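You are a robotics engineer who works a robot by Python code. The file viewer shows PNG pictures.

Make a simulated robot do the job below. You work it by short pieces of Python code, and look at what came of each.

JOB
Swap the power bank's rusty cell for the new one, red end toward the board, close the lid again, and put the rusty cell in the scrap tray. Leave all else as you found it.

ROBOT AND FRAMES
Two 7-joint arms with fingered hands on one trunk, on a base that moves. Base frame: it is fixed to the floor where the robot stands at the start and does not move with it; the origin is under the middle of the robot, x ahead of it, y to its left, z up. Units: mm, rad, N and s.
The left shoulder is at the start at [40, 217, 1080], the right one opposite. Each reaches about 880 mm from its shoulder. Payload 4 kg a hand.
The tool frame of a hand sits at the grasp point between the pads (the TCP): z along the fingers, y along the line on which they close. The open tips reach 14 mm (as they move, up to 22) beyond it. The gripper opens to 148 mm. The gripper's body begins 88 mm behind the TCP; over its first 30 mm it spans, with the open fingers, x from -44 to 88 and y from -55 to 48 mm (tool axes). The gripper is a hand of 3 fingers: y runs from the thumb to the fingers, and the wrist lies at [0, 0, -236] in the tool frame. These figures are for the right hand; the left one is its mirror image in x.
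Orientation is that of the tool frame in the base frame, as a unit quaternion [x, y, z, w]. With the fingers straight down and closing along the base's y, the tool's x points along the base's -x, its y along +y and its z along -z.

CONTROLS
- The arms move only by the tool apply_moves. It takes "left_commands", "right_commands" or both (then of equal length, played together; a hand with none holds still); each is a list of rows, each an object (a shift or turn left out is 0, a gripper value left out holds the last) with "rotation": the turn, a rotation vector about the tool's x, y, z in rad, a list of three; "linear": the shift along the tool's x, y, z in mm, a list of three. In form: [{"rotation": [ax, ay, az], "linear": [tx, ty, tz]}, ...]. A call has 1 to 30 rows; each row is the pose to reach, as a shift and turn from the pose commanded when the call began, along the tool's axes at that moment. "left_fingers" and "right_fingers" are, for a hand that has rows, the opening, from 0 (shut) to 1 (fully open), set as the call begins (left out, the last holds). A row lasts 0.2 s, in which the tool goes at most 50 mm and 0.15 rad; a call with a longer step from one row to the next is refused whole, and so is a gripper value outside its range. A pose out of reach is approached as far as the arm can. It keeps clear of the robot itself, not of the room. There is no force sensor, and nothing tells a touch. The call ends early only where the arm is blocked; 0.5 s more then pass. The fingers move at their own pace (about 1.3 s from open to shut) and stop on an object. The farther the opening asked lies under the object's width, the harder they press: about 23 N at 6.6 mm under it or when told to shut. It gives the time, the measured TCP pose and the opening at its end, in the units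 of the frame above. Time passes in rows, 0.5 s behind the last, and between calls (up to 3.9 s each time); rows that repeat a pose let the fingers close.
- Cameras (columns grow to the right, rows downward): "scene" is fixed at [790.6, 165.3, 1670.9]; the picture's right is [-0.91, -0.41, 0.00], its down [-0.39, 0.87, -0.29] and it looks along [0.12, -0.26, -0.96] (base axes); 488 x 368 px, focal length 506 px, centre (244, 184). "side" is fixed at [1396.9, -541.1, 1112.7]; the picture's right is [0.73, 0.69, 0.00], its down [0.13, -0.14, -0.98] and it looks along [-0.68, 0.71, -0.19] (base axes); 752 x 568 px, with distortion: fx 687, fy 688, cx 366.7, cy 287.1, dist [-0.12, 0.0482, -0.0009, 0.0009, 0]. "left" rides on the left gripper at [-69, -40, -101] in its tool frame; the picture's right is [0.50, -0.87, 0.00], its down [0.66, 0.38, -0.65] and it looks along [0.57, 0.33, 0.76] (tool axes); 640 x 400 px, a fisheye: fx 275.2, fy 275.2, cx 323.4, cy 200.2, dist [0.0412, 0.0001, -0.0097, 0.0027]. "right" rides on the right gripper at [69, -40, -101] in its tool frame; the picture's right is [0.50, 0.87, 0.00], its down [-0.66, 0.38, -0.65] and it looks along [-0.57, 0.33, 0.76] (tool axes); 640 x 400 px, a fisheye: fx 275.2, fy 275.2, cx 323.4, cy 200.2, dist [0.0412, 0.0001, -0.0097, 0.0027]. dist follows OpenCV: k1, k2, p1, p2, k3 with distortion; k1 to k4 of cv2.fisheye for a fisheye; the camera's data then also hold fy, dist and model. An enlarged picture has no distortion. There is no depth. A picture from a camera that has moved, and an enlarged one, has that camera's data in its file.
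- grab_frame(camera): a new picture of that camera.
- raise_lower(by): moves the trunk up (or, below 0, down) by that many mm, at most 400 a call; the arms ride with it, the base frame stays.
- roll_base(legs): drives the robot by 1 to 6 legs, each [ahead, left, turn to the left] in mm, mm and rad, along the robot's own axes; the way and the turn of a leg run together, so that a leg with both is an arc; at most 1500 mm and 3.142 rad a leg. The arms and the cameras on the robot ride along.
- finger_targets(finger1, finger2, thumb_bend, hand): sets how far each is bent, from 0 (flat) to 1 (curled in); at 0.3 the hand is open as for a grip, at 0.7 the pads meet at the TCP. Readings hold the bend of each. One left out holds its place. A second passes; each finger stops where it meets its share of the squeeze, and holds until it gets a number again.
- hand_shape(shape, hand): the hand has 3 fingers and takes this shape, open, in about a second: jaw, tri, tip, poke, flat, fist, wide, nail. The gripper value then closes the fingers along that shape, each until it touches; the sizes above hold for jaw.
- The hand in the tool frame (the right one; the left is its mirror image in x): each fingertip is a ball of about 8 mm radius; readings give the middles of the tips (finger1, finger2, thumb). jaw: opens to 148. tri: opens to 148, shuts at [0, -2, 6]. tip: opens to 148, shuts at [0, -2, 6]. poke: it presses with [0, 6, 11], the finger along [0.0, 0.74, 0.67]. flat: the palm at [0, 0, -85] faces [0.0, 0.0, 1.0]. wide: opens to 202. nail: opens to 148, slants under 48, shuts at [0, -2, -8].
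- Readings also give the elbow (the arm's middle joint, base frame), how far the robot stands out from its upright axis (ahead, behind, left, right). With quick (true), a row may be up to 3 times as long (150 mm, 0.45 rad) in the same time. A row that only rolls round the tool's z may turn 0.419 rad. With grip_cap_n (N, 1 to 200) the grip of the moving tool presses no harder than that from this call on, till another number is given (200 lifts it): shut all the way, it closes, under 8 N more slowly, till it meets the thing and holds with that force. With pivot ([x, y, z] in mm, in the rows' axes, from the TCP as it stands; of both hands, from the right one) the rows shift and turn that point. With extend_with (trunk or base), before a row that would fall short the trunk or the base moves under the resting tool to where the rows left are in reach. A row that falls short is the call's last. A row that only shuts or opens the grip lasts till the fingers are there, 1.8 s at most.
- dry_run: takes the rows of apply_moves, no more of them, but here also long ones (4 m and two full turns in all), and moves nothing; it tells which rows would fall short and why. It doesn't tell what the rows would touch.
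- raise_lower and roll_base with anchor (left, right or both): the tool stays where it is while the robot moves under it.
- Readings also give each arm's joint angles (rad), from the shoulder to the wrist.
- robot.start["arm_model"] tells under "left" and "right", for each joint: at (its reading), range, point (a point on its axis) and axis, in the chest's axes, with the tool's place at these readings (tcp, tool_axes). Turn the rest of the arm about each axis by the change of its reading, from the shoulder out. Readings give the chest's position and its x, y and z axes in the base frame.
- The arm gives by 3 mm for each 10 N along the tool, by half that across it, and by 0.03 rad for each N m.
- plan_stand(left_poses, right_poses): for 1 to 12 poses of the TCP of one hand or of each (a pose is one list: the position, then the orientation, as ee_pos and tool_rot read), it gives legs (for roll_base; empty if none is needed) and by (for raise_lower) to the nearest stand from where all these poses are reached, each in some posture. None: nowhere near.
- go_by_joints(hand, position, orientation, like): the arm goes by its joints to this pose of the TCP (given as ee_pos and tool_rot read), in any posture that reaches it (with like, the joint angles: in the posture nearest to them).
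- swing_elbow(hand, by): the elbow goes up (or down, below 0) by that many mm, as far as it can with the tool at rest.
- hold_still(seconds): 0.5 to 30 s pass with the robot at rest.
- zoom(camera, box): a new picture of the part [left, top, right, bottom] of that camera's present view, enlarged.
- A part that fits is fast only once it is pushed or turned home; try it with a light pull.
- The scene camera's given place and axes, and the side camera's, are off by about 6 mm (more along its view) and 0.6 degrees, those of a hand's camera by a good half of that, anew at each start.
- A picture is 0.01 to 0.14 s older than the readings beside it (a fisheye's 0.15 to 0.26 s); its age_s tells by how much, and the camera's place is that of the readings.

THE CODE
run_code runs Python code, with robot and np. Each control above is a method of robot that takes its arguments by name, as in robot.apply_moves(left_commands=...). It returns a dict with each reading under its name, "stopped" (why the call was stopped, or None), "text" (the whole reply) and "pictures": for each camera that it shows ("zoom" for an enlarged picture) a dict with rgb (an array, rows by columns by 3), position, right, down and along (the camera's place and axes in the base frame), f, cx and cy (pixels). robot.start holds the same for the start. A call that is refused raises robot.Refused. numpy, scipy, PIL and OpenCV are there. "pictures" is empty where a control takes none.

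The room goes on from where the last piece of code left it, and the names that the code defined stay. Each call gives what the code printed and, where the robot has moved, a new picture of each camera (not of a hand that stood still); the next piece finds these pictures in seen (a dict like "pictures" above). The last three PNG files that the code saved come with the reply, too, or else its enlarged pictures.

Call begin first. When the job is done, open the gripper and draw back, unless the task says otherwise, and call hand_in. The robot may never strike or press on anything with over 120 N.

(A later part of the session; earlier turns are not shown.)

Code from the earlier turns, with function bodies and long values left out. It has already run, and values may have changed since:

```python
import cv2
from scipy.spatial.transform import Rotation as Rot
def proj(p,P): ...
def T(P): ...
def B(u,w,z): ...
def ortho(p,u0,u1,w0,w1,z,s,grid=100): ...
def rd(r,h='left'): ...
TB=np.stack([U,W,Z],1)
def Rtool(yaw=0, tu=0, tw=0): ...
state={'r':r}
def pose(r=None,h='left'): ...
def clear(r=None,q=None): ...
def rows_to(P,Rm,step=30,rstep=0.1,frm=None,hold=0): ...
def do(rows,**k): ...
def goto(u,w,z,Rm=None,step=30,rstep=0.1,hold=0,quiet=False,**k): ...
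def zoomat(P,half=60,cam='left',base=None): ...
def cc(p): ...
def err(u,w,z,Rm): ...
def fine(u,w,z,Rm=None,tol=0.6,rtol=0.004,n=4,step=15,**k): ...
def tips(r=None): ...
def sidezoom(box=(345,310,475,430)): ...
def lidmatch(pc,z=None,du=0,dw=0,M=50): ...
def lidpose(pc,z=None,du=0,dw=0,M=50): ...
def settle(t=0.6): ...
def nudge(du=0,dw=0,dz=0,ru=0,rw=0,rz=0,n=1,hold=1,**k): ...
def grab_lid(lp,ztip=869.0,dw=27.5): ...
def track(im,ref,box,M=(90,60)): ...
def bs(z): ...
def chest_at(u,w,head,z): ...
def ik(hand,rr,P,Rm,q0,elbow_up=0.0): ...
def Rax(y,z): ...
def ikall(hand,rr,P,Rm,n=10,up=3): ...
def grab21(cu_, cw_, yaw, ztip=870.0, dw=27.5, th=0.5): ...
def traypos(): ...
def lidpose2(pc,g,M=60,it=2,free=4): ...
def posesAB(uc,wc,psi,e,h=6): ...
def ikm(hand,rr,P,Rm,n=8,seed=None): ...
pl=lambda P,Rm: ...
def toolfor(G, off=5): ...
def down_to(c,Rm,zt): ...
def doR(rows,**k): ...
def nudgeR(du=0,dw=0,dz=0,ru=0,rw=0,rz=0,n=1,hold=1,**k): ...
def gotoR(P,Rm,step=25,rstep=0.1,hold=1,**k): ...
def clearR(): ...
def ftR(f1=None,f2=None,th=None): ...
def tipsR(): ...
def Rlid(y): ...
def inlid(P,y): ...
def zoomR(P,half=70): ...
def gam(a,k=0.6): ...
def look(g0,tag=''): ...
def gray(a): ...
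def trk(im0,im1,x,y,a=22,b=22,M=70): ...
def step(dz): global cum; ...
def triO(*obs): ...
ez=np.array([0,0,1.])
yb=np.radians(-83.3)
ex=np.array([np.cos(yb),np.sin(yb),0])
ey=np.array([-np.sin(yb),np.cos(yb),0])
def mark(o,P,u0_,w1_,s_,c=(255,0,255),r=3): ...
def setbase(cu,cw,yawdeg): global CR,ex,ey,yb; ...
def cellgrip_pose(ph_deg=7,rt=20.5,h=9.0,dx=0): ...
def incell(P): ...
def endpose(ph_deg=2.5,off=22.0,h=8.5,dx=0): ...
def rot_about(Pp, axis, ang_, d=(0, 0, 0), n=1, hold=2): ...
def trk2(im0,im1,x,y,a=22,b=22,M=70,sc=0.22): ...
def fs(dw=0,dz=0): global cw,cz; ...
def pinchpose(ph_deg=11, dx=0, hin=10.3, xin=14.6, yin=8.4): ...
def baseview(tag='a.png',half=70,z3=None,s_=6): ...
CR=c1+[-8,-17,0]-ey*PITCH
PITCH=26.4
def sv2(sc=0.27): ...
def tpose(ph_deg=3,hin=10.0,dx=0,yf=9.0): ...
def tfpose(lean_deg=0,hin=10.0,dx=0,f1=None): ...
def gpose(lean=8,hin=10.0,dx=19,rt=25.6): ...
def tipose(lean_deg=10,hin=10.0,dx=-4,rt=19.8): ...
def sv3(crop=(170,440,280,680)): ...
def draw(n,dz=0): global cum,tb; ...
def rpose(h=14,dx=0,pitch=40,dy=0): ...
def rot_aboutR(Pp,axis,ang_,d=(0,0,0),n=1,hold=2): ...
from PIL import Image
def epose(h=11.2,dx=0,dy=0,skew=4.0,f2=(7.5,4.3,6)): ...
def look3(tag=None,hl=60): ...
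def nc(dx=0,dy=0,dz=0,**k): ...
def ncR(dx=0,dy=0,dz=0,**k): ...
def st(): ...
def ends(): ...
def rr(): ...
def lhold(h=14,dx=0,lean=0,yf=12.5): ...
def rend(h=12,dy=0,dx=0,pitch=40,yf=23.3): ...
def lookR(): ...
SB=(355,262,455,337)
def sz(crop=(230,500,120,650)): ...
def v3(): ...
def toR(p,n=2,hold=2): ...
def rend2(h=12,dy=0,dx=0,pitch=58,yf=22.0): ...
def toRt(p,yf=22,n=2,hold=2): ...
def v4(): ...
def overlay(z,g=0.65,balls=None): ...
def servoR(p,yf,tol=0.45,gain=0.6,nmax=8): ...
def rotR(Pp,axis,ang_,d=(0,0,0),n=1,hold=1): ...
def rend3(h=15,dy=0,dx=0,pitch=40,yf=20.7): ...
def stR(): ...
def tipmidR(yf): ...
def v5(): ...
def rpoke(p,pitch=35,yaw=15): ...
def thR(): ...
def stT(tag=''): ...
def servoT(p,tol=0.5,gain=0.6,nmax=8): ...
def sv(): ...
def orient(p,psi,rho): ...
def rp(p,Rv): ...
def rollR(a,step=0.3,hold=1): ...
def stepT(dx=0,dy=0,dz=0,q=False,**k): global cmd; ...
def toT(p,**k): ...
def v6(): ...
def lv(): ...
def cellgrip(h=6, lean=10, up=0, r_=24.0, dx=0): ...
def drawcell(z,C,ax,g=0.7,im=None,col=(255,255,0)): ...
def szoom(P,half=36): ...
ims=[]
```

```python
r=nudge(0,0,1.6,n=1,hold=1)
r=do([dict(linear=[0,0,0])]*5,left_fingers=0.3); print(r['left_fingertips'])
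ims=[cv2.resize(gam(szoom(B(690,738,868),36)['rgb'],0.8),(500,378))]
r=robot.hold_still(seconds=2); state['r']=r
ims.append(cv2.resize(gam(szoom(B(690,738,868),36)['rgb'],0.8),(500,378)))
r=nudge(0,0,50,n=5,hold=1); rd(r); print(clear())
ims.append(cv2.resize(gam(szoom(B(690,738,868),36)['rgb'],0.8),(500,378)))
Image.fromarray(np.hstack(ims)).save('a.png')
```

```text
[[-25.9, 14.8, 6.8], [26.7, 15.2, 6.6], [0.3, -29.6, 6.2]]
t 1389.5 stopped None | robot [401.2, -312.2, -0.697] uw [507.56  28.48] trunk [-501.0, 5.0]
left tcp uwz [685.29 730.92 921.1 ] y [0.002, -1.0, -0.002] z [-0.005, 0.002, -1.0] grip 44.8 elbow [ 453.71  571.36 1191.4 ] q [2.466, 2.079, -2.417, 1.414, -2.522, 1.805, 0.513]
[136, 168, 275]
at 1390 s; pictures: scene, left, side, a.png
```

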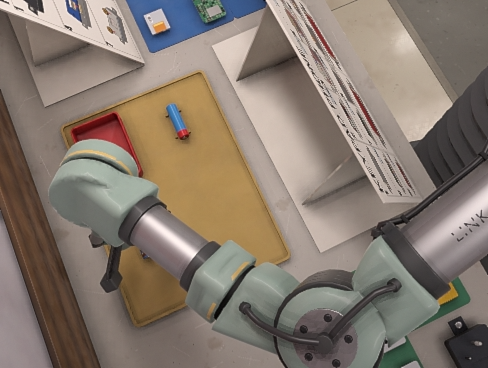

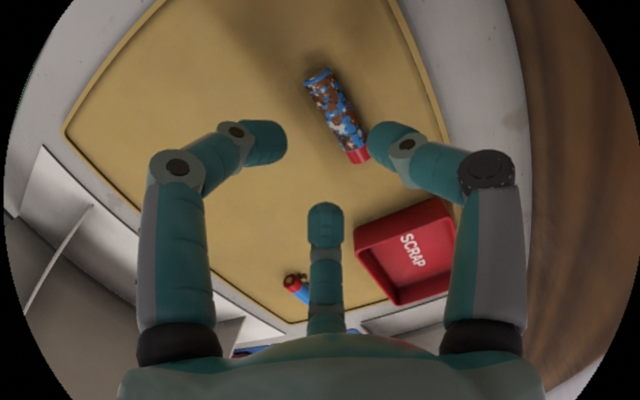

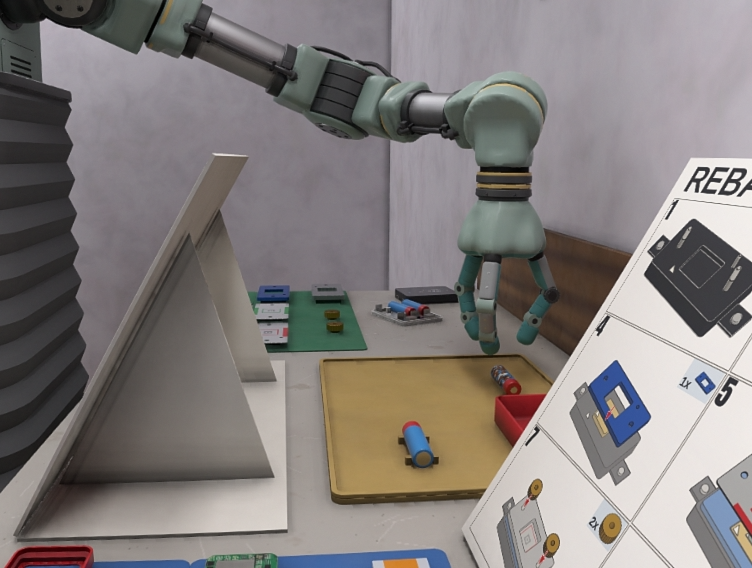

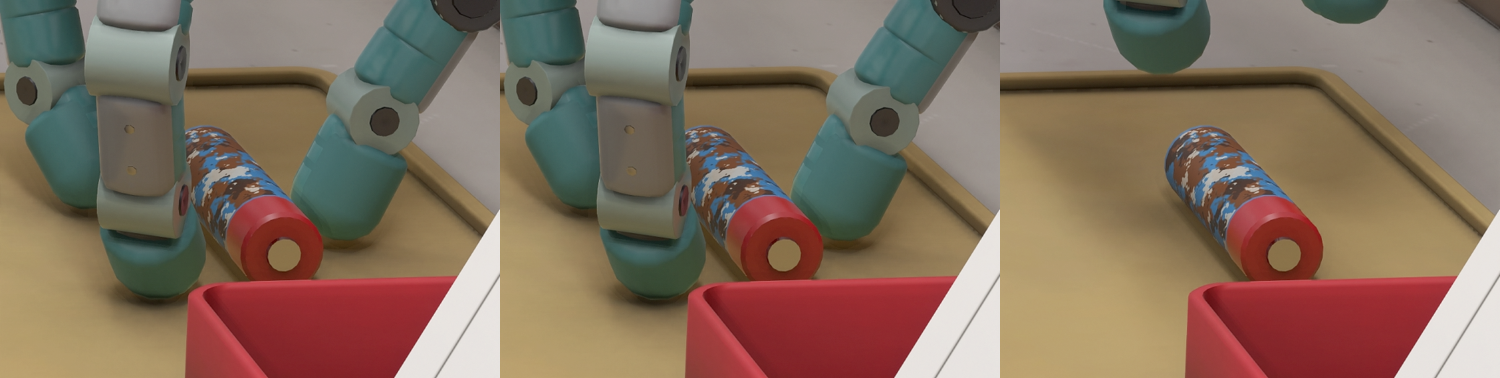

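```python
r=goto(760,670,1010,Rtool(np.pi),step=20,rstep=0.07,hold=0)
def rollL(a,step=0.3,hold=1,test=True):
    n=int(np.ceil(abs(a)/step)); rows=[dict(rotation=[0,0,a*(i+1)/n],linear=[0,0,0]) for i in range(n)]
    t_=robot.dry_run(left_commands=rows)['text']
    if not t_.startswith('every'): print(t_[:400]); return None
    r=do(rows+[rows[-1]]*hold); rd(r); print(clear()); return r
print({k:v for k,v in state['r'].items() if 'allow' in k})
r=rollL(1.5); r=rollL(1.2)
rows=rows_to(B(848,620,960),Rtool(0),20,0.07); print(robot.dry_run(left_commands=rows)['text'][:400])
```

```text
t 1391.5 stopped None | robot [401.2, -312.2, -0.697] uw [507.56  28.48] trunk [-501.0, 5.0]
left tcp uwz [ 759.85  670.55 1008.9 ] y [-0.0, -1.0, 0.001] z [0.003, -0.001, -1.0] grip 44.8 elbow [ 485.29  604.22 1280.6 ] q [2.107, 1.826, -2.211, 1.669, -2.257, 1.759, 0.899]
clear [187, 227, 217]
{"left joints allow a turn about the tool's z of": [4.014, -2.443]}
t 1393.1 stopped None | robot [401.2, -312.2, -0.697] uw [507.56  28.48] trunk [-501.0, 5.0]
left tcp uwz [ 760.37  670.87 1010.9 ] y [-0.997, -0.074, -0.002] z [0.002, -0.005, -1.0] grip 44.8 elbow [ 487.98  605.1  1303.1 ] q [1.826, 1.785, -2.011, 1.669, -2.142, 1.653, -0.546]
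[199, 242, 217]
t 1394.7 stopped None | robot [401.2, -312.2, -0.697] uw [507.56  28.48] trunk [-501.0, 5.0]
left tcp uwz [ 760.45  671.08 1010.6 ] y [-0.432, 0.902, -0.008] z [0.006, -0.006, -1.0] grip 44.8 elbow [ 489.35  605.5  1312.7 ] q [1.738, 1.777, -1.955, 1.665, -2.103, 1.611, -1.726]
[203, 245, 217]
every row is in reach
left fingertips at the last pose, as now bent (base frame): [[1075.0, -96.0, 954.0], [1036.0, -62.0, 954.0], [1026.0, -113.0, 954.0]]
at 1395 s; pictures: scene, left, side
```

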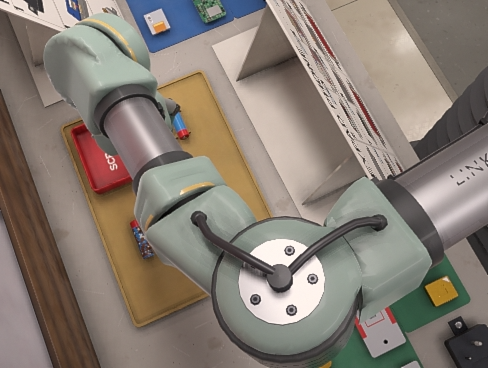

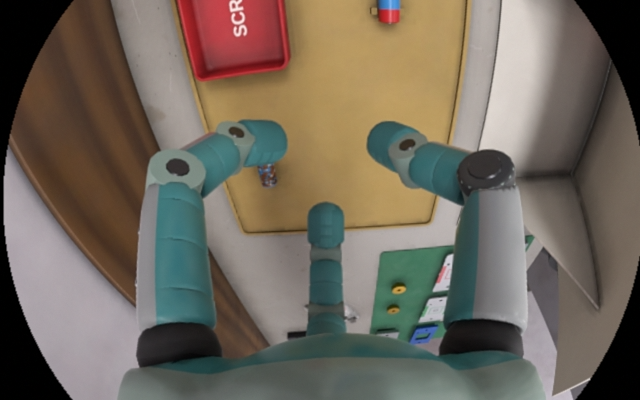

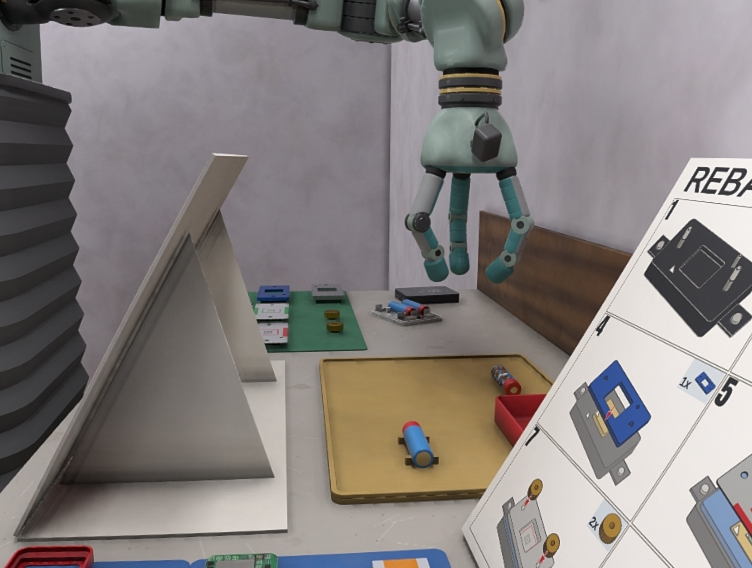

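```python
r=goto(848,621,960,Rtool(0),step=20,rstep=0.07,hold=0)
if min(clear())>110: r=goto(848,621,915,Rtool(0),step=12,rstep=0.07,hold=2)
NC=np.array([848,612,862.3]); Uv=TB[:,0]
z=cc(zoomat(B(*NC),70)); Image.fromarray(drawcell(z,B(*NC),Uv)).save('a.png')
o=gam(ortho(z,798,898,562,662,862.3,7,10),0.8); Image.fromarray(o).save('b.png')
```

```text
t 1396.6 stopped None | robot [401.2, -312.2, -0.697] uw [507.56  28.48] trunk [-501.0, 5.0]
left tcp uwz [847.31 620.65 960.5 ] y [0.004, 1.0, 0.006] z [-0.002, 0.006, -1.0] grip 44.8 elbow [ 590.07  605.65 1318.6 ] q [1.627, 1.494, -2.068, 1.597, -1.962, 1.333, -1.864]
clear [205, 184, 166]
t 1398.2 stopped None | robot [401.2, -312.2, -0.697] uw [507.56  28.48] trunk [-501.0, 5.0]
left tcp uwz [847.4 621.  915.4] y [-0.004, 1.0, -0.008] z [0.001, -0.008, -1.0] grip 44.8 elbow [ 610.15  600.74 1307.1 ] q [1.496, 1.431, -2.091, 1.517, -1.85, 1.14, -1.822]
clear [199, 172, 169]
at 1398 s; pictures: scene, left, side, a.png, b.png
```

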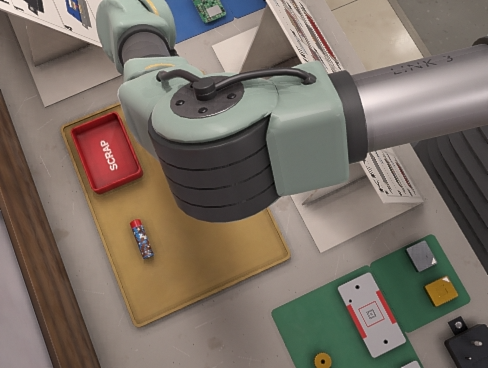

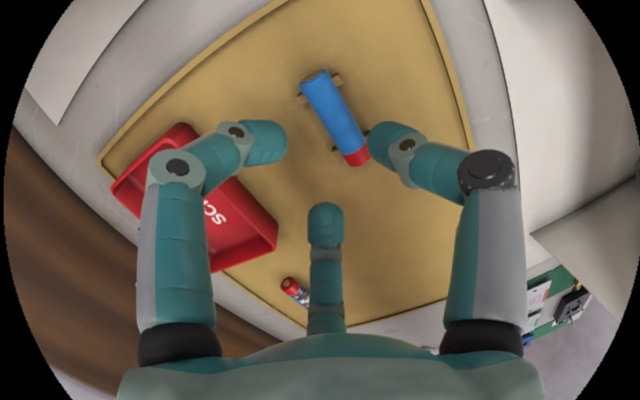

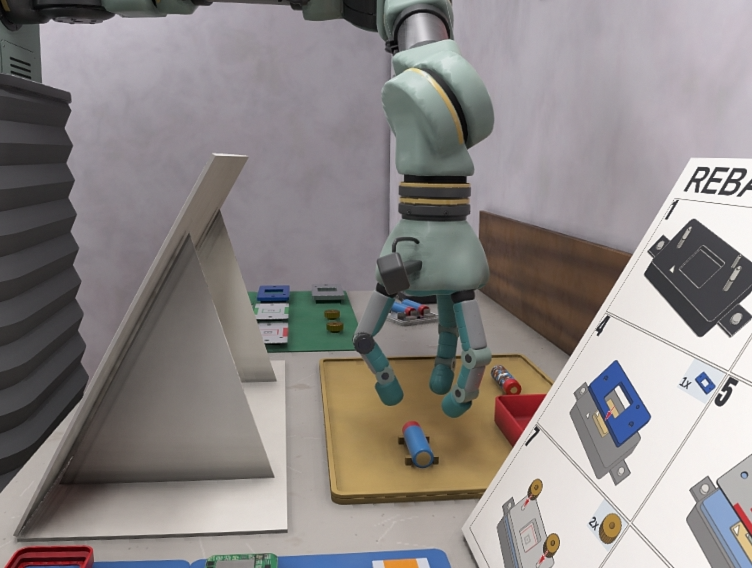

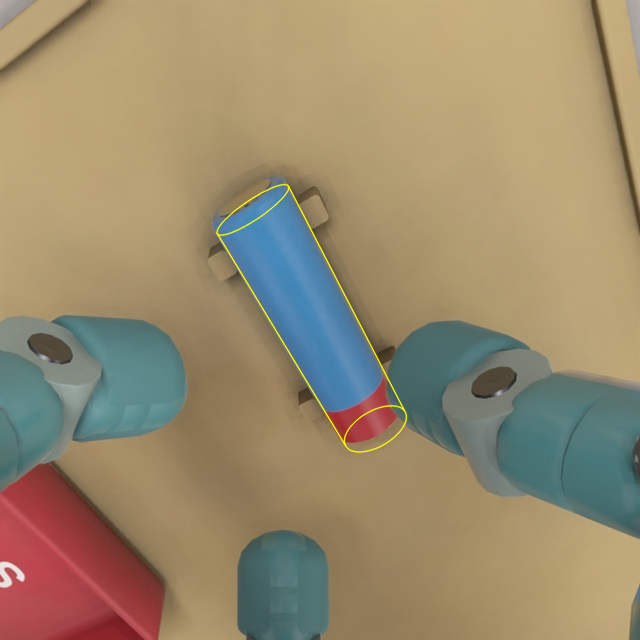

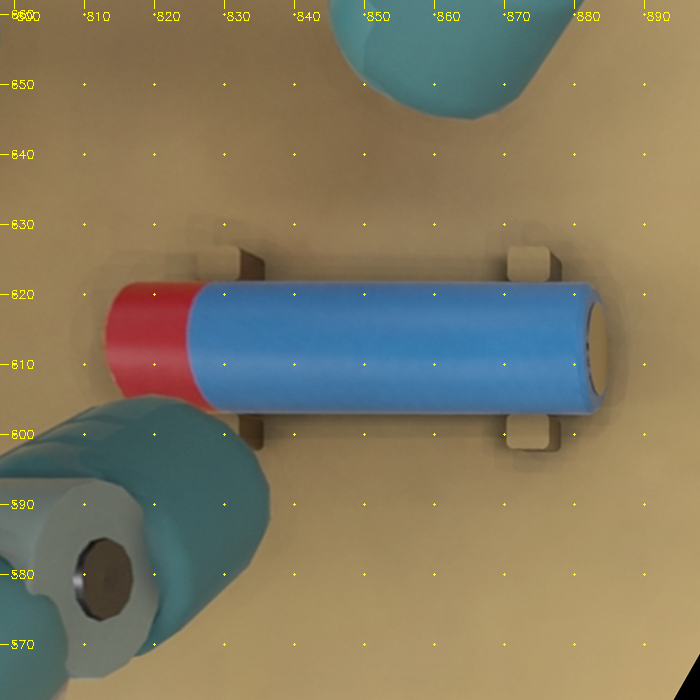

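```python
NC=np.array([850.7,612.2,862.3])
r=nudge(3.3,2.0,-25,n=3,hold=2,left_fingers=0.24); rd(r); print(r['left_fingertips'])
z=cc(zoomat(B(*NC),70)); o=gam(ortho(z,798,898,562,662,862.3,7,10),0.8); mark(o,tips(),798,662,7,(0,255,0),7*7); Image.fromarray(o).save('b.png')
r=nudge(0,0,-9,n=2,hold=1); rd(r); print(clear())
Image.fromarray(gam(szoom(B(850,618,872),40)['rgb'],0.8)).save('a.png')
```

```text
t 1399.6 stopped None | robot [401.2, -312.2, -0.697] uw [507.56  28.48] trunk [-501.0, 5.0]
left tcp uwz [851.48 622.56 889.8 ] y [-0.004, 1.0, -0.008] z [0.001, -0.008, -1.0] grip 34.7 elbow [ 628.09  594.63 1302.2 ] q [1.417, 1.379, -2.094, 1.449, -1.784, 1.045, -1.817]
[[-23.0, 13.4, 5.5], [21.8, 12.5, 6.4], [0.5, -27.0, 6.5]]
t 1400.3 stopped None | robot [401.2, -312.2, -0.697] uw [507.56  28.48] trunk [-501.0, 5.0]
left tcp uwz [852.28 623.93 880.9 ] y [-0.004, 1.0, -0.008] z [0.001, -0.008, -1.0] grip 34.5 elbow [ 630.04  596.2  1300.6 ] q [1.388, 1.363, -2.094, 1.426, -1.761, 1.012, -1.819]
[191, 170, 172]
at 1400 s; pictures: scene, left, side, b.png, a.png
```

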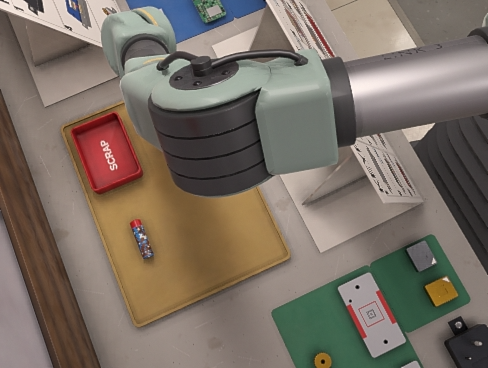

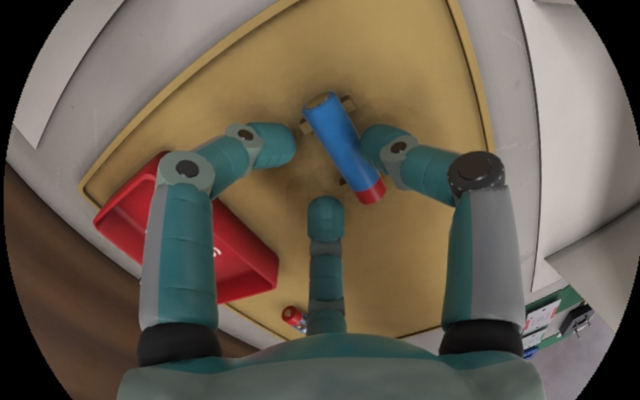

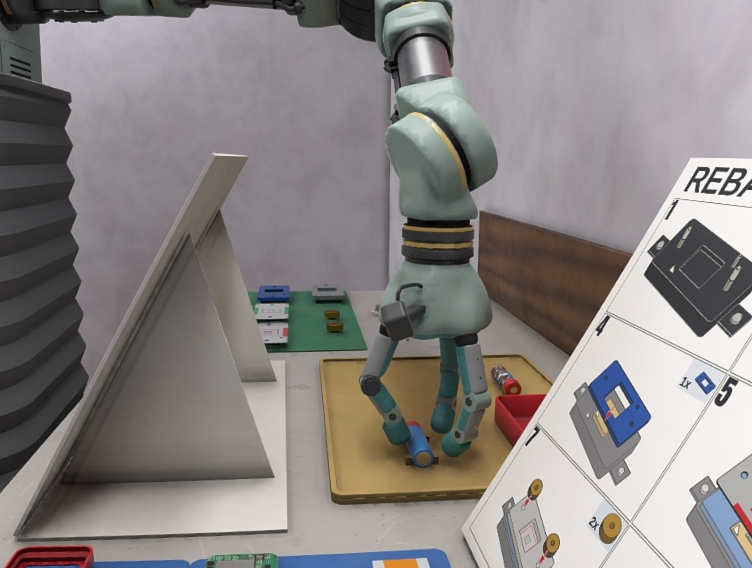

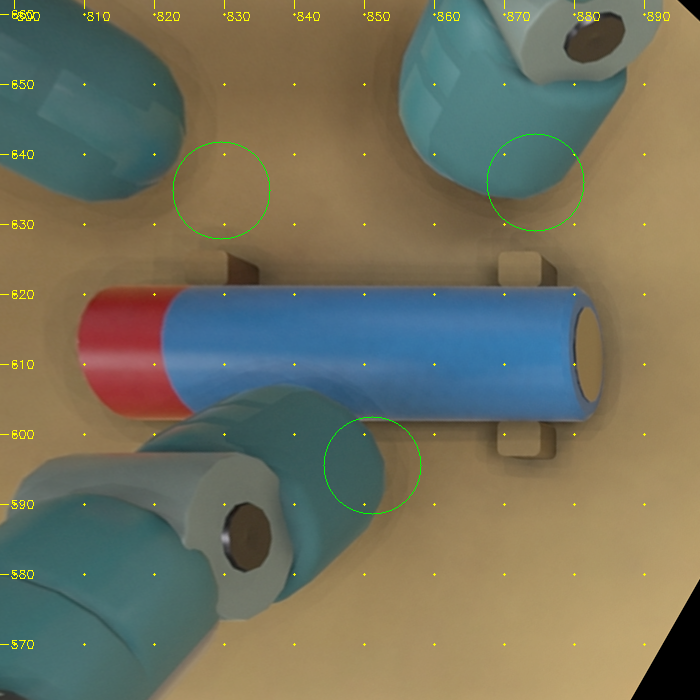

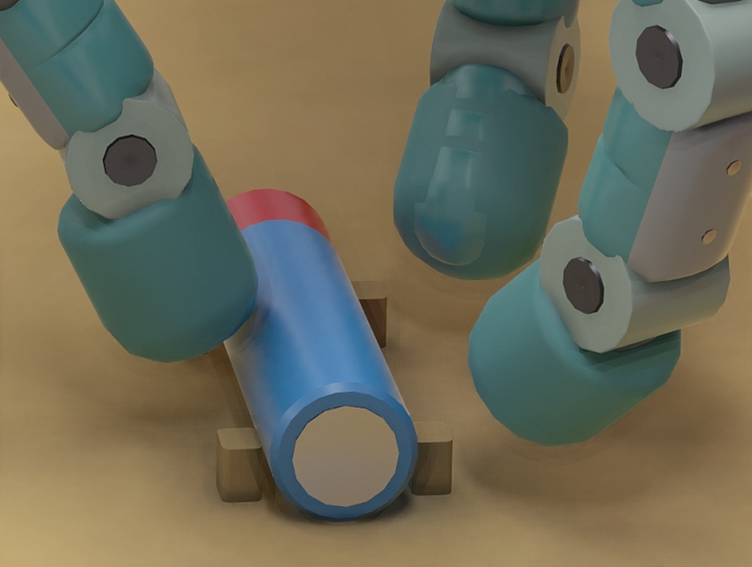

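```python
r=nudge(-1.7,-0.8,-8.5,n=3,hold=2); rd(r); print(r['left_fingertips'])
ims=[cv2.resize(gam(szoom(B(850,618,872),40)['rgb'],0.8),(500,378))]
r=do([dict(linear=[0,0,0])]*1,left_fingers=0.0,grip_cap_n=12); print(r['left_fingertips'],r['left_grip_width'])
r=do([dict(linear=[0,0,0])]*3); print(r['left_fingertips'],r['left_grip_width']); rd(r)
ims.append(cv2.resize(gam(szoom(B(850,618,872),40)['rgb'],0.8),(500,378)))
r=nudge(0,0,14,n=4,hold=1); print(r['left_fingertips'],r['left_grip_width'])
ims.append(cv2.resize(gam(szoom(B(850,618,872),40)['rgb'],0.8),(500,378)))
Image.fromarray(np.hstack(ims)).save('a.png')
P,Rm=pose(); Ct=np.array([0,-9.6,10.0])
zc=cc(zoomat(P+Rm@Ct,75)); Image.fromarray(drawcell(zc,P+Rm@Ct,Rm[:,0])).save('b.png')
```

```text
t 1401.4 stopped None | robot [401.2, -312.2, -0.697] uw [507.56  28.48] trunk [-501.0, 5.0]
left tcp uwz [849.66 621.91 872.1 ] y [-0.004, 1.0, -0.008] z [0.001, -0.008, -1.0] grip 34.5 elbow [ 636.7   599.36 1292.8 ] q [1.363, 1.351, -2.094, 1.414, -1.745, 0.984, -1.81]
[[-23.0, 13.4, 5.5], [21.8, 12.5, 6.4], [0.5, -27.0, 6.5]]
[[-7.5, 4.1, 5.5], [6.0, 4.1, 7.6], [0.5, -27.0, 6.5]] 16.7
[[-5.9, 4.0, 3.2], [4.9, 4.0, 5.0], [0.2, -25.3, 6.1]] 18.2
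t 1403.8 stopped None | robot [401.2, -312.2, -0.697] uw [507.56  28.48] trunk [-501.0, 5.0]
left tcp uwz [849.59 621.84 871.7 ] y [-0.004, 1.0, -0.008] z [0.001, -0.008, -1.0] grip 18.2 elbow [ 636.26  596.98 1288.4 ] q [1.363, 1.351, -2.094, 1.415, -1.747, 0.983, -1.808]
[[-5.9, 4.0, 3.2], [4.9, 4.0, 5.0], [0.2, -25.3, 6.1]] 18.2
at 1405 s; pictures: scene, left, side, a.png, b.png
```

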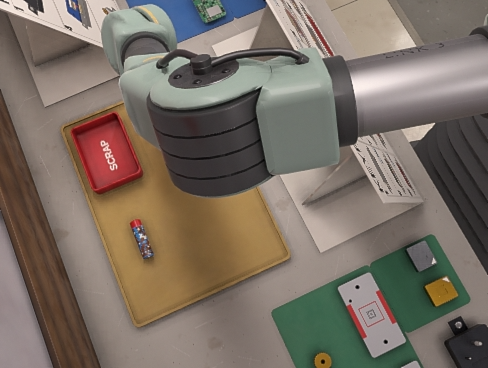

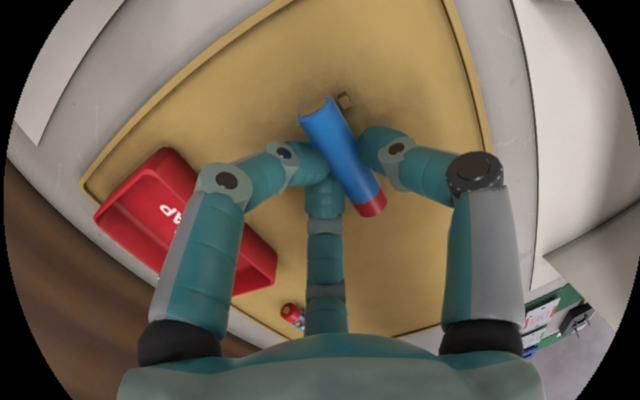

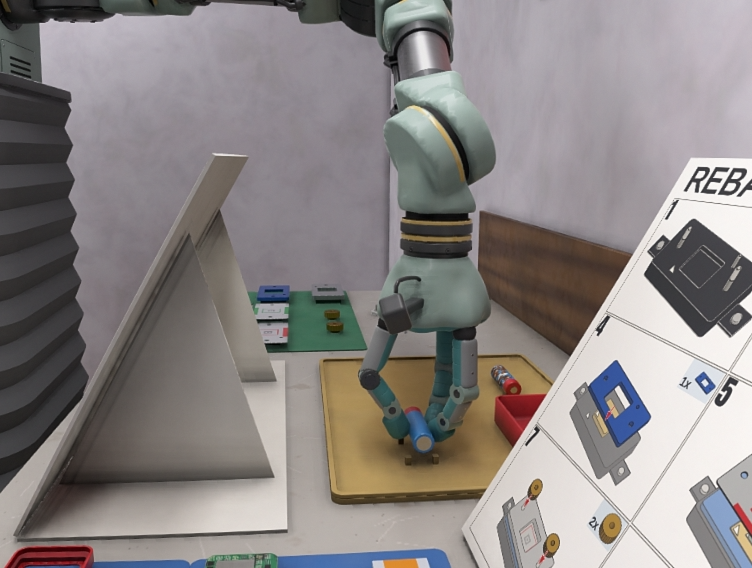

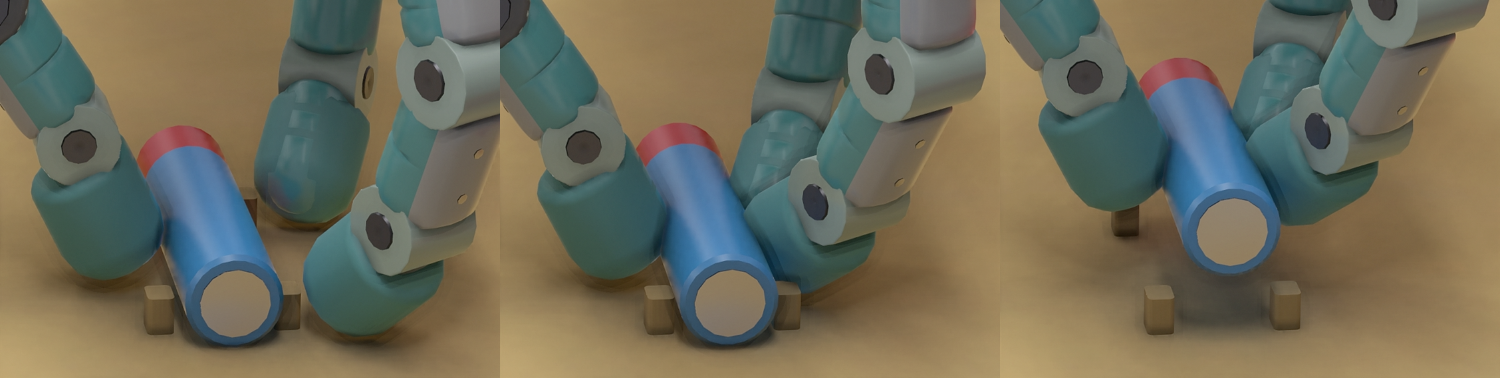

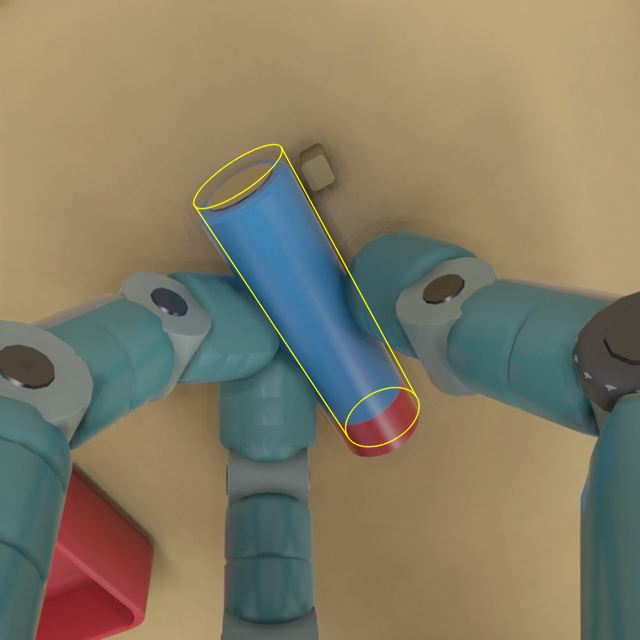

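```python
r=goto(830,630,1000,Rtool(0),step=20,rstep=0.07,hold=0)
r=goto(760,640,1100,Rtool(0.5),step=20,rstep=0.1,hold=0)
r=rollL(-1.5,step=0.2); r=rollL(-1.55,step=0.2)
r=goto(720,620,1200,Rtool(np.radians(205)),step=20,rstep=0.1,hold=0); print(state['r']['left_fingertips'])
P0,Rm0=pose(h='right'); P=B(507+430,28-70,1360)
rows=rows_to(P,Rm0,25,0.08,frm=pose(h='right'),hold=0); t_=robot.dry_run(right_commands=rows)['text']; print(t_[:200])
if t_.startswith('every'): gotoR(P,Rm0,step=25)
print(state['r']['stands out'])
```

```text
t 1406.9 stopped None | robot [401.2, -312.2, -0.697] uw [507.56  28.48] trunk [-501.0, 5.0]
left tcp uwz [828.69 630.28 998.6 ] y [-0.002, 1.0, 0.003] z [-0.003, 0.003, -1.0] grip 18.2 elbow [ 559.1   608.76 1320.7 ] q [1.689, 1.585, -1.991, 1.656, -2.046, 1.511, -1.955]
clear [206, 211, 175]
t 1408.9 stopped None | robot [401.2, -312.2, -0.697] uw [507.56  28.48] trunk [-501.0, 5.0]
left tcp uwz [ 759.48  639.18 1100.6 ] y [-0.471, 0.882, -0.003] z [0.009, 0.001, -1.0] grip 18.2 elbow [ 479.62  602.06 1313.3 ] q [1.749, 1.815, -1.655, 1.834, -2.276, 2.037, -1.763]
clear [204, 255, 186]
t 1411.0 stopped None | robot [401.2, -312.2, -0.697] uw [507.56  28.48] trunk [-497.0, 9.0]
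left tcp uwz [ 759.65  639.6  1100.7 ] y [-0.912, -0.41, -0.002] z [0.002, -0.0, -1.0] grip 18.2 elbow [ 482.6  603.2 1299.7] q [1.908, 1.815, -1.758, 1.826, -2.351, 2.135, -0.321]
[195, 245, 186]
t 1413.3 stopped None | robot [401.2, -312.2, -0.697] uw [507.56  28.48] trunk [-493.0, 13.0]
left tcp uwz [ 759.17  639.84 1100.3 ] y [0.391, -0.92, -0.004] z [-0.002, 0.003, -1.0] grip 18.2 elbow [ 485.17  603.45 1279.5 ] q [2.121, 1.831, -1.911, 1.829, -2.463, 2.243, 1.159]
[184, 231, 186]
t 1415.3 stopped None | robot [401.2, -312.2, -0.697] uw [507.56  28.48] trunk [-493.0, 13.0]
left tcp uwz [ 719.59  619.65 1200.8 ] y [0.421, -0.907, 0.003] z [0.007, -0.0, -1.0] grip 18.2 elbow [ 456.58  600.94 1330.1 ] q [1.623, 1.861, -1.211, 1.913, -2.466, 2.546, 1.037]
clear [216, 274, 186]
[[-5.9, 4.0, 3.2], [4.9, 4.0, 5.0], [0.2, -25.3, 6.1]]
every row is in reach
right fingertips at the last pose, as now bent (base frame): [[651.0, -670.0, 1380.0], [647.0, -637.0, 1383.0], [680.0, -648.0, 1357.0]]
t 1418.2 stopped None | robot [401.2, -312.2, -0.697] uw [507.56  28.48] trunk [-493.0, 13.0]
right tcp uwz [ 936.5   -45.35 1361.1 ] y [-0.557, -0.554, -0.619] z [0.37, 0.501, -0.782] grip 0.0 elbow [ 657.05 -354.94 1635.4 ] q [2.906, 0.515, -2.55, 2.142, -0.648, 0.574, -0.195]
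clearR [655, 751, 554]
[482.0, 276.0, 654.0, 456.0]
at 1418 s; pictures: scene, right, left, side
```

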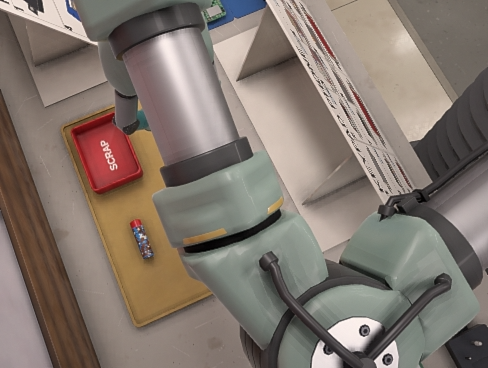

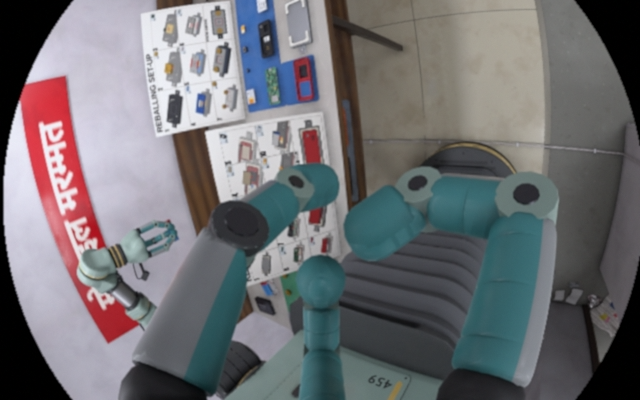

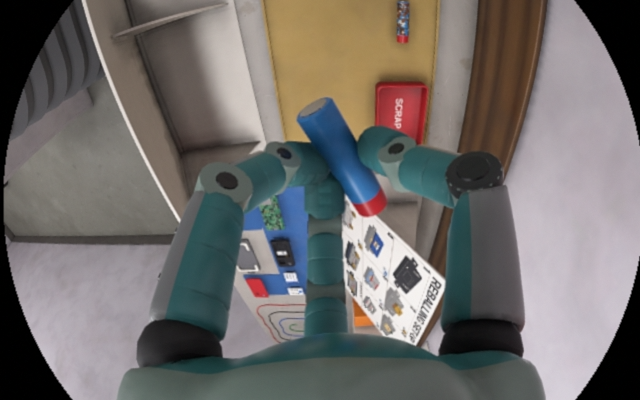

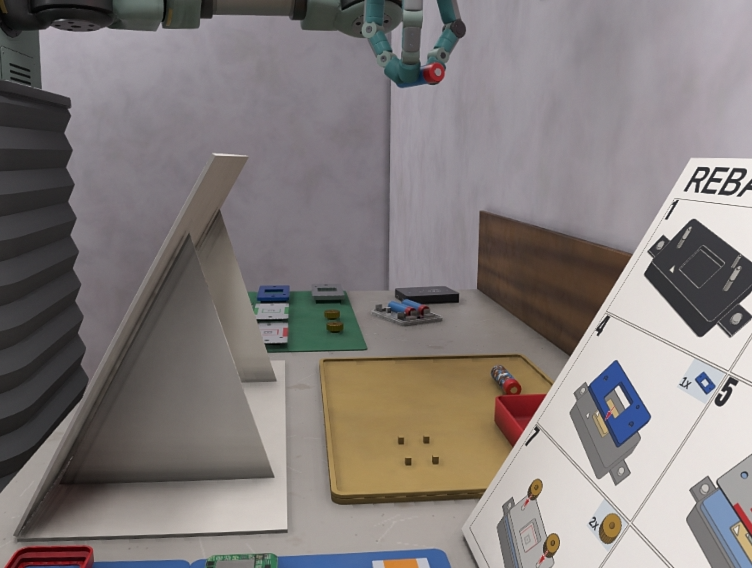

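```python
r=robot.roll_base(legs=[[-348,-28,0]]); state['r']=r; rd(r,None); print(clear(),clearR())
if not r['stopped']:
    h=r['robot x, y, heading'][2]
    r=robot.roll_base(legs=[[0,0,0.05-h]],anchor='left'); state['r']=r; rd(r,None); print(clear(),clearR(),r['left_fingertips'])
```

```text
t 1421.3 stopped None | robot [110.4, -109.1, -0.698] uw [154.91  -9.64] trunk [-493.0, 13.0]
left tcp uwz [ 369.1   579.82 1203.6 ] y [0.417, -0.909, -0.003] z [0.002, 0.004, -1.0] grip 18.2 elbow [  93.67  559.97 1332.8 ] q [1.62, 1.901, -1.148, 2.021, -2.47, 2.613, 1.059]
right tcp uwz [ 584.34  -84.49 1362.5 ] y [-0.557, -0.549, -0.623] z [0.372, 0.506, -0.778] grip 0.0 elbow [ 277.42 -416.59 1624.  ] q [2.983, 0.602, -2.595, 2.211, -0.67, 0.585, -0.213]
[435, 390, 236] [746, 788, 589]
t 1427.9 stopped None | robot [111.9, -107.7, 0.057] uw [155.12  -7.6 ] trunk [-491.0, 15.0]
left tcp uwz [ 365.78  584.23 1201.1 ] y [0.428, -0.904, -0.004] z [-0.002, 0.003, -1.0] grip 18.2 elbow [  99.99  534.17 1354.2 ] q [1.656, 0.7, -1.319, 1.403, -2.475, 2.403, 1.04]
right tcp uwz [ 515.96  229.68 1360.6 ] y [-0.028, -0.783, -0.621] z [-0.08, 0.621, -0.78] grip 0.0 elbow [ 522.24 -185.64 1635.8 ] q [2.913, 0.517, -2.539, 2.155, -0.641, 0.565, -0.187]
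[513, 393, 242] [643, 567, 334] [[-5.9, 4.0, 3.2], [4.9, 4.0, 5.0], [0.2, -25.3, 6.1]]
at 1428 s; pictures: scene, right, left, side
```

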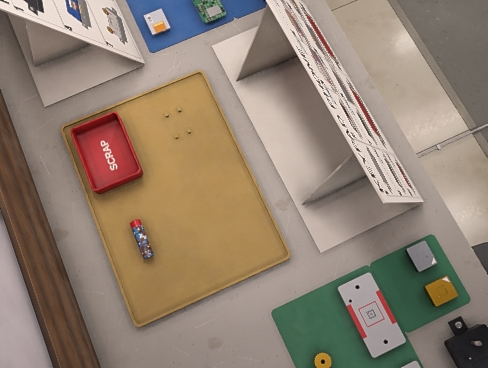

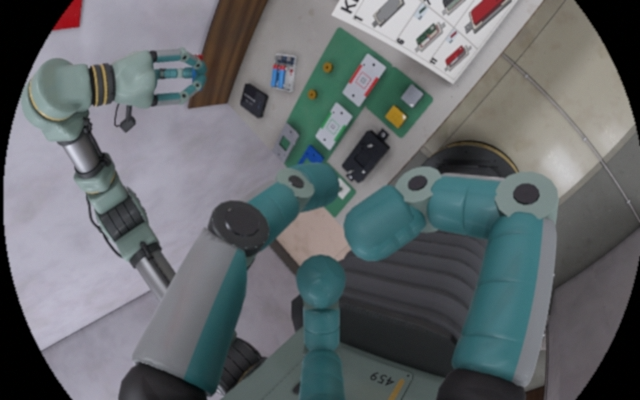

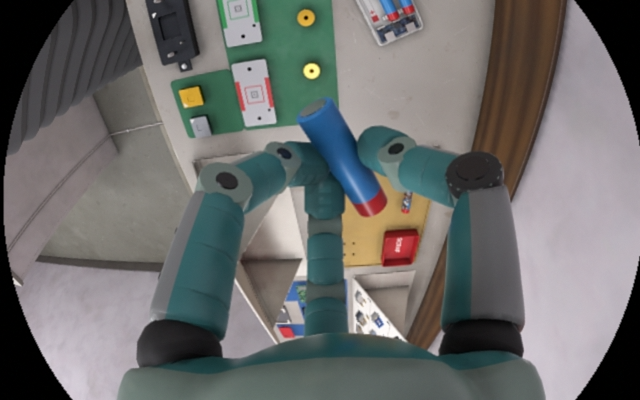

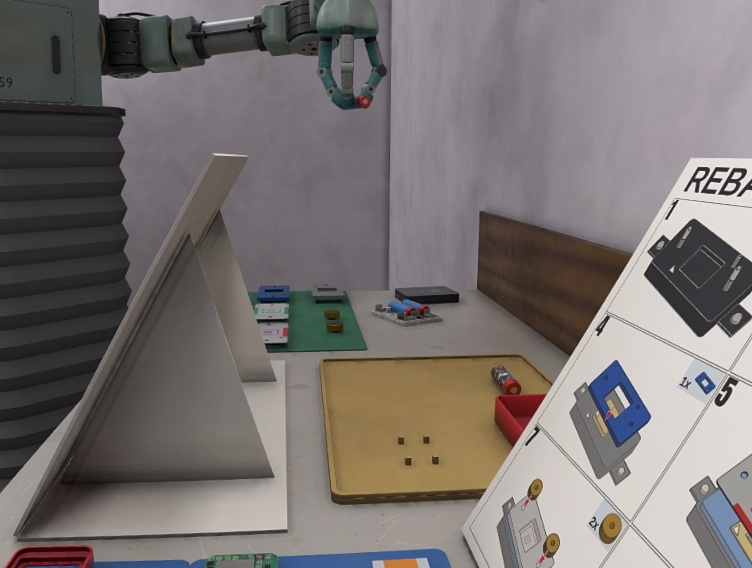

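```python
r=robot.raise_lower(by=-190.0); state['r']=r; rd(r,None); print(clear(),clearR())
CT=np.array([1.2,-9.7,9.7])
def cellat(p,lean=10):
    R0=Rot.from_rotvec(ex*np.radians(lean)).as_matrix()@TB.T@Rtool(yb+np.pi)
    return CR+ex*p[0]+ey*p[1]+ez*p[2]-R0@CT, TB@R0
Pt,Rm=cellat((0,-22,45)); goto(*Pt,Rm,step=20,rstep=0.06,hold=2)
z3=baseview(half=100)
Image.fromarray(gam(z3['rgb'],0.7)).save('b.png')
```

```text
t 1430.9 stopped None | robot [111.7, -107.5, 0.057] uw [154.84  -7.58] trunk [-301.0, 205.0]
left tcp uwz [ 363.48  583.68 1011.8 ] y [0.428, -0.904, -0.002] z [-0.001, 0.002, -1.0] grip 18.2 elbow [  95.36  532.79 1165.  ] q [1.658, 0.698, -1.325, 1.401, -2.47, 2.398, 1.044]
right tcp uwz [ 515.88  231.6  1171.7 ] y [-0.026, -0.782, -0.623] z [-0.081, 0.623, -0.778] grip 0.0 elbow [ 521.34 -187.36 1445.4 ] q [2.911, 0.518, -2.539, 2.152, -0.641, 0.567, -0.19]
[457, 259, 224] [552, 442, 224]
t 1433.7 stopped None | robot [111.7, -107.5, 0.057] uw [154.84  -7.58] trunk [-301.0, 205.0]
left tcp uwz [315.71 626.41 910.8 ] y [0.421, -0.89, -0.177] z [-0.074, 0.161, -0.984] grip 18.2 elbow [  55.02  542.98 1111.6 ] q [1.511, 0.82, -1.412, 1.545, -2.545, 2.171, 1.178]
clear [496, 255, 255]
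at 1434 s; pictures: scene, right, left, side, a.png, b.png
```

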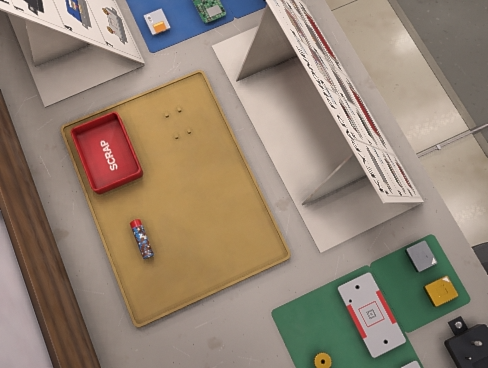

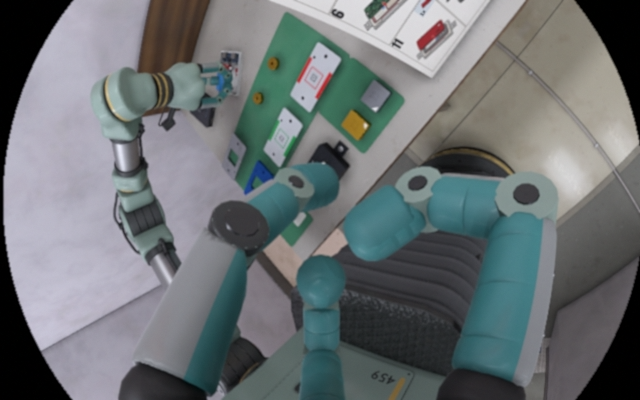

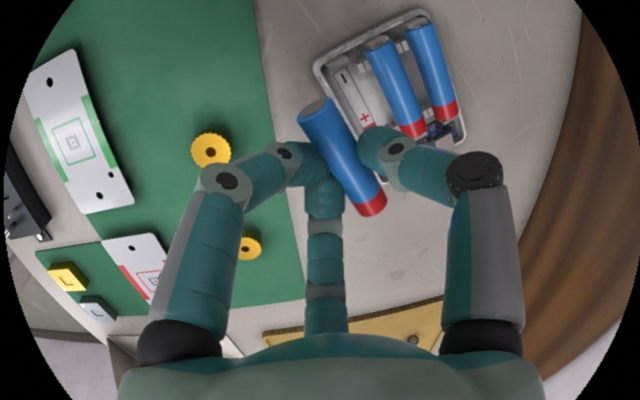

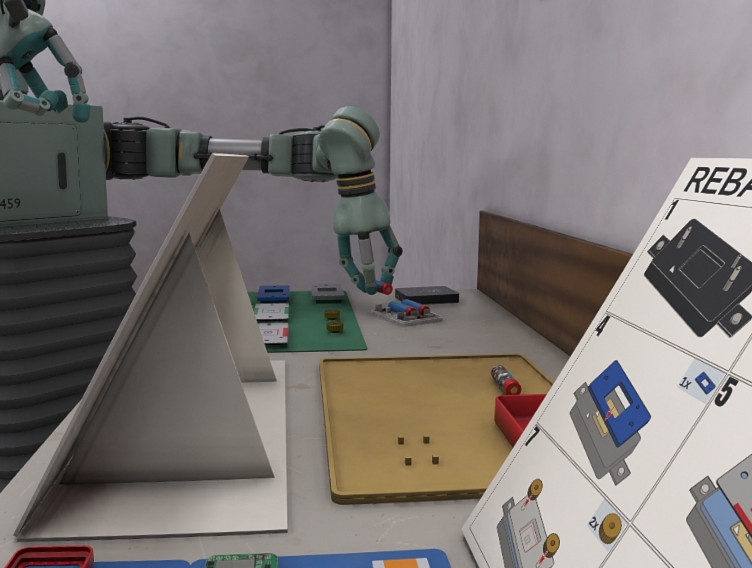

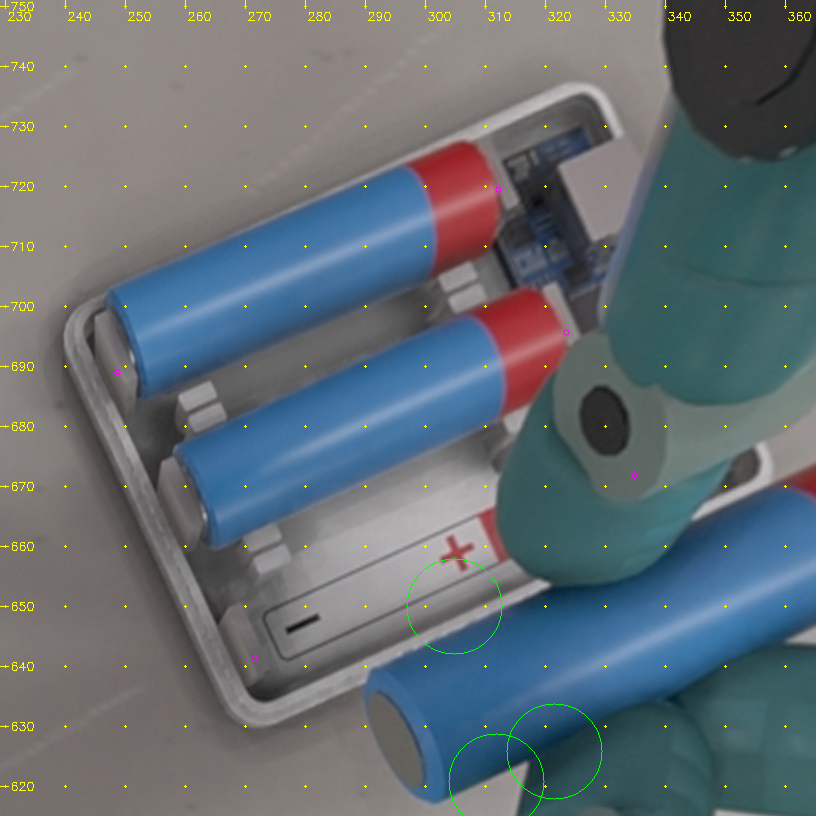

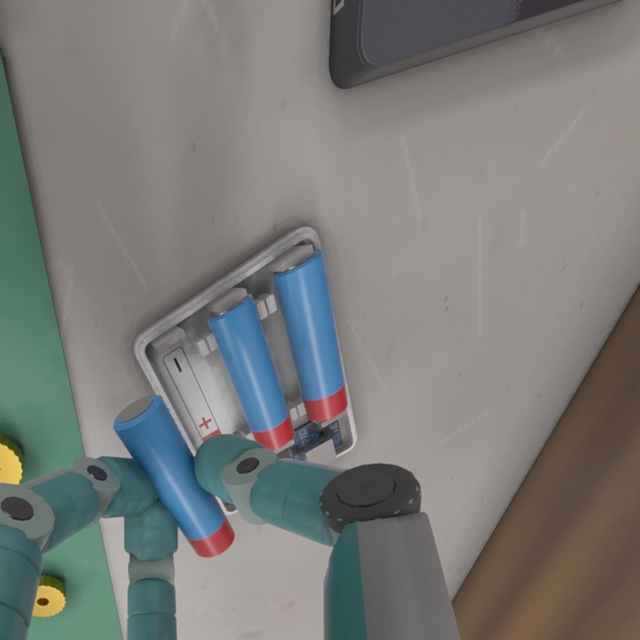

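```python
setbase(302.8,659.3,25.2); E=np.stack([ex,ey,ez])
Pt,Rm=cellat((0,0,20)); goto(*Pt,Rm,step=8,rstep=0.06,hold=3)
def cellview(tag='a.png'):
    P,Rm=pose(); z=cc(zoomat(P+Rm@CT,72)); im=drawcell(z,P+Rm@CT,Rm[:,0],col=(0,255,0))
    for k in range(3):
        for sg in (1,-1):
            q=proj(z,np.array([B(*(CR+ex*sg*x+ey*(y+PITCH*k)+ez*4.3)) for x,y in ((34.2,-6),(36.2,-6),(36.2,6),(34.2,6))])); cv2.polylines(im,[np.round(q*8).astype(np.int32)],True,(255,255,0),1,cv2.LINE_AA,3)
    print('cell in base',incell(T(P+Rm@CT))[0],'axis',np.round(E@T(Rm[:,0]),3)); Image.fromarray(cv2.resize(im,(960,960),interpolation=cv2.INTER_CUBIC)).save(tag); return z
z=cellview()
Image.fromarray(gam(sidezoom(SB)['rgb'],0.8)).save('b.png')
```

```text
t 1435.4 stopped None | robot [111.7, -107.5, 0.057] uw [154.84  -7.58] trunk [-301.0, 205.0]
left tcp uwz [307.71 649.29 889.7 ] y [0.422, -0.889, -0.175] z [-0.077, 0.157, -0.985] grip 18.2 elbow [  49.25  536.35 1103.9 ] q [1.464, 0.831, -1.405, 1.471, -2.538, 2.1, 1.14]
clear [500, 274, 274]
cell in base [ 1.3  0.1 20.8] axis [ 1.  0. -0.]
at 1435 s; pictures: scene, left, side, a.png, b.png
```

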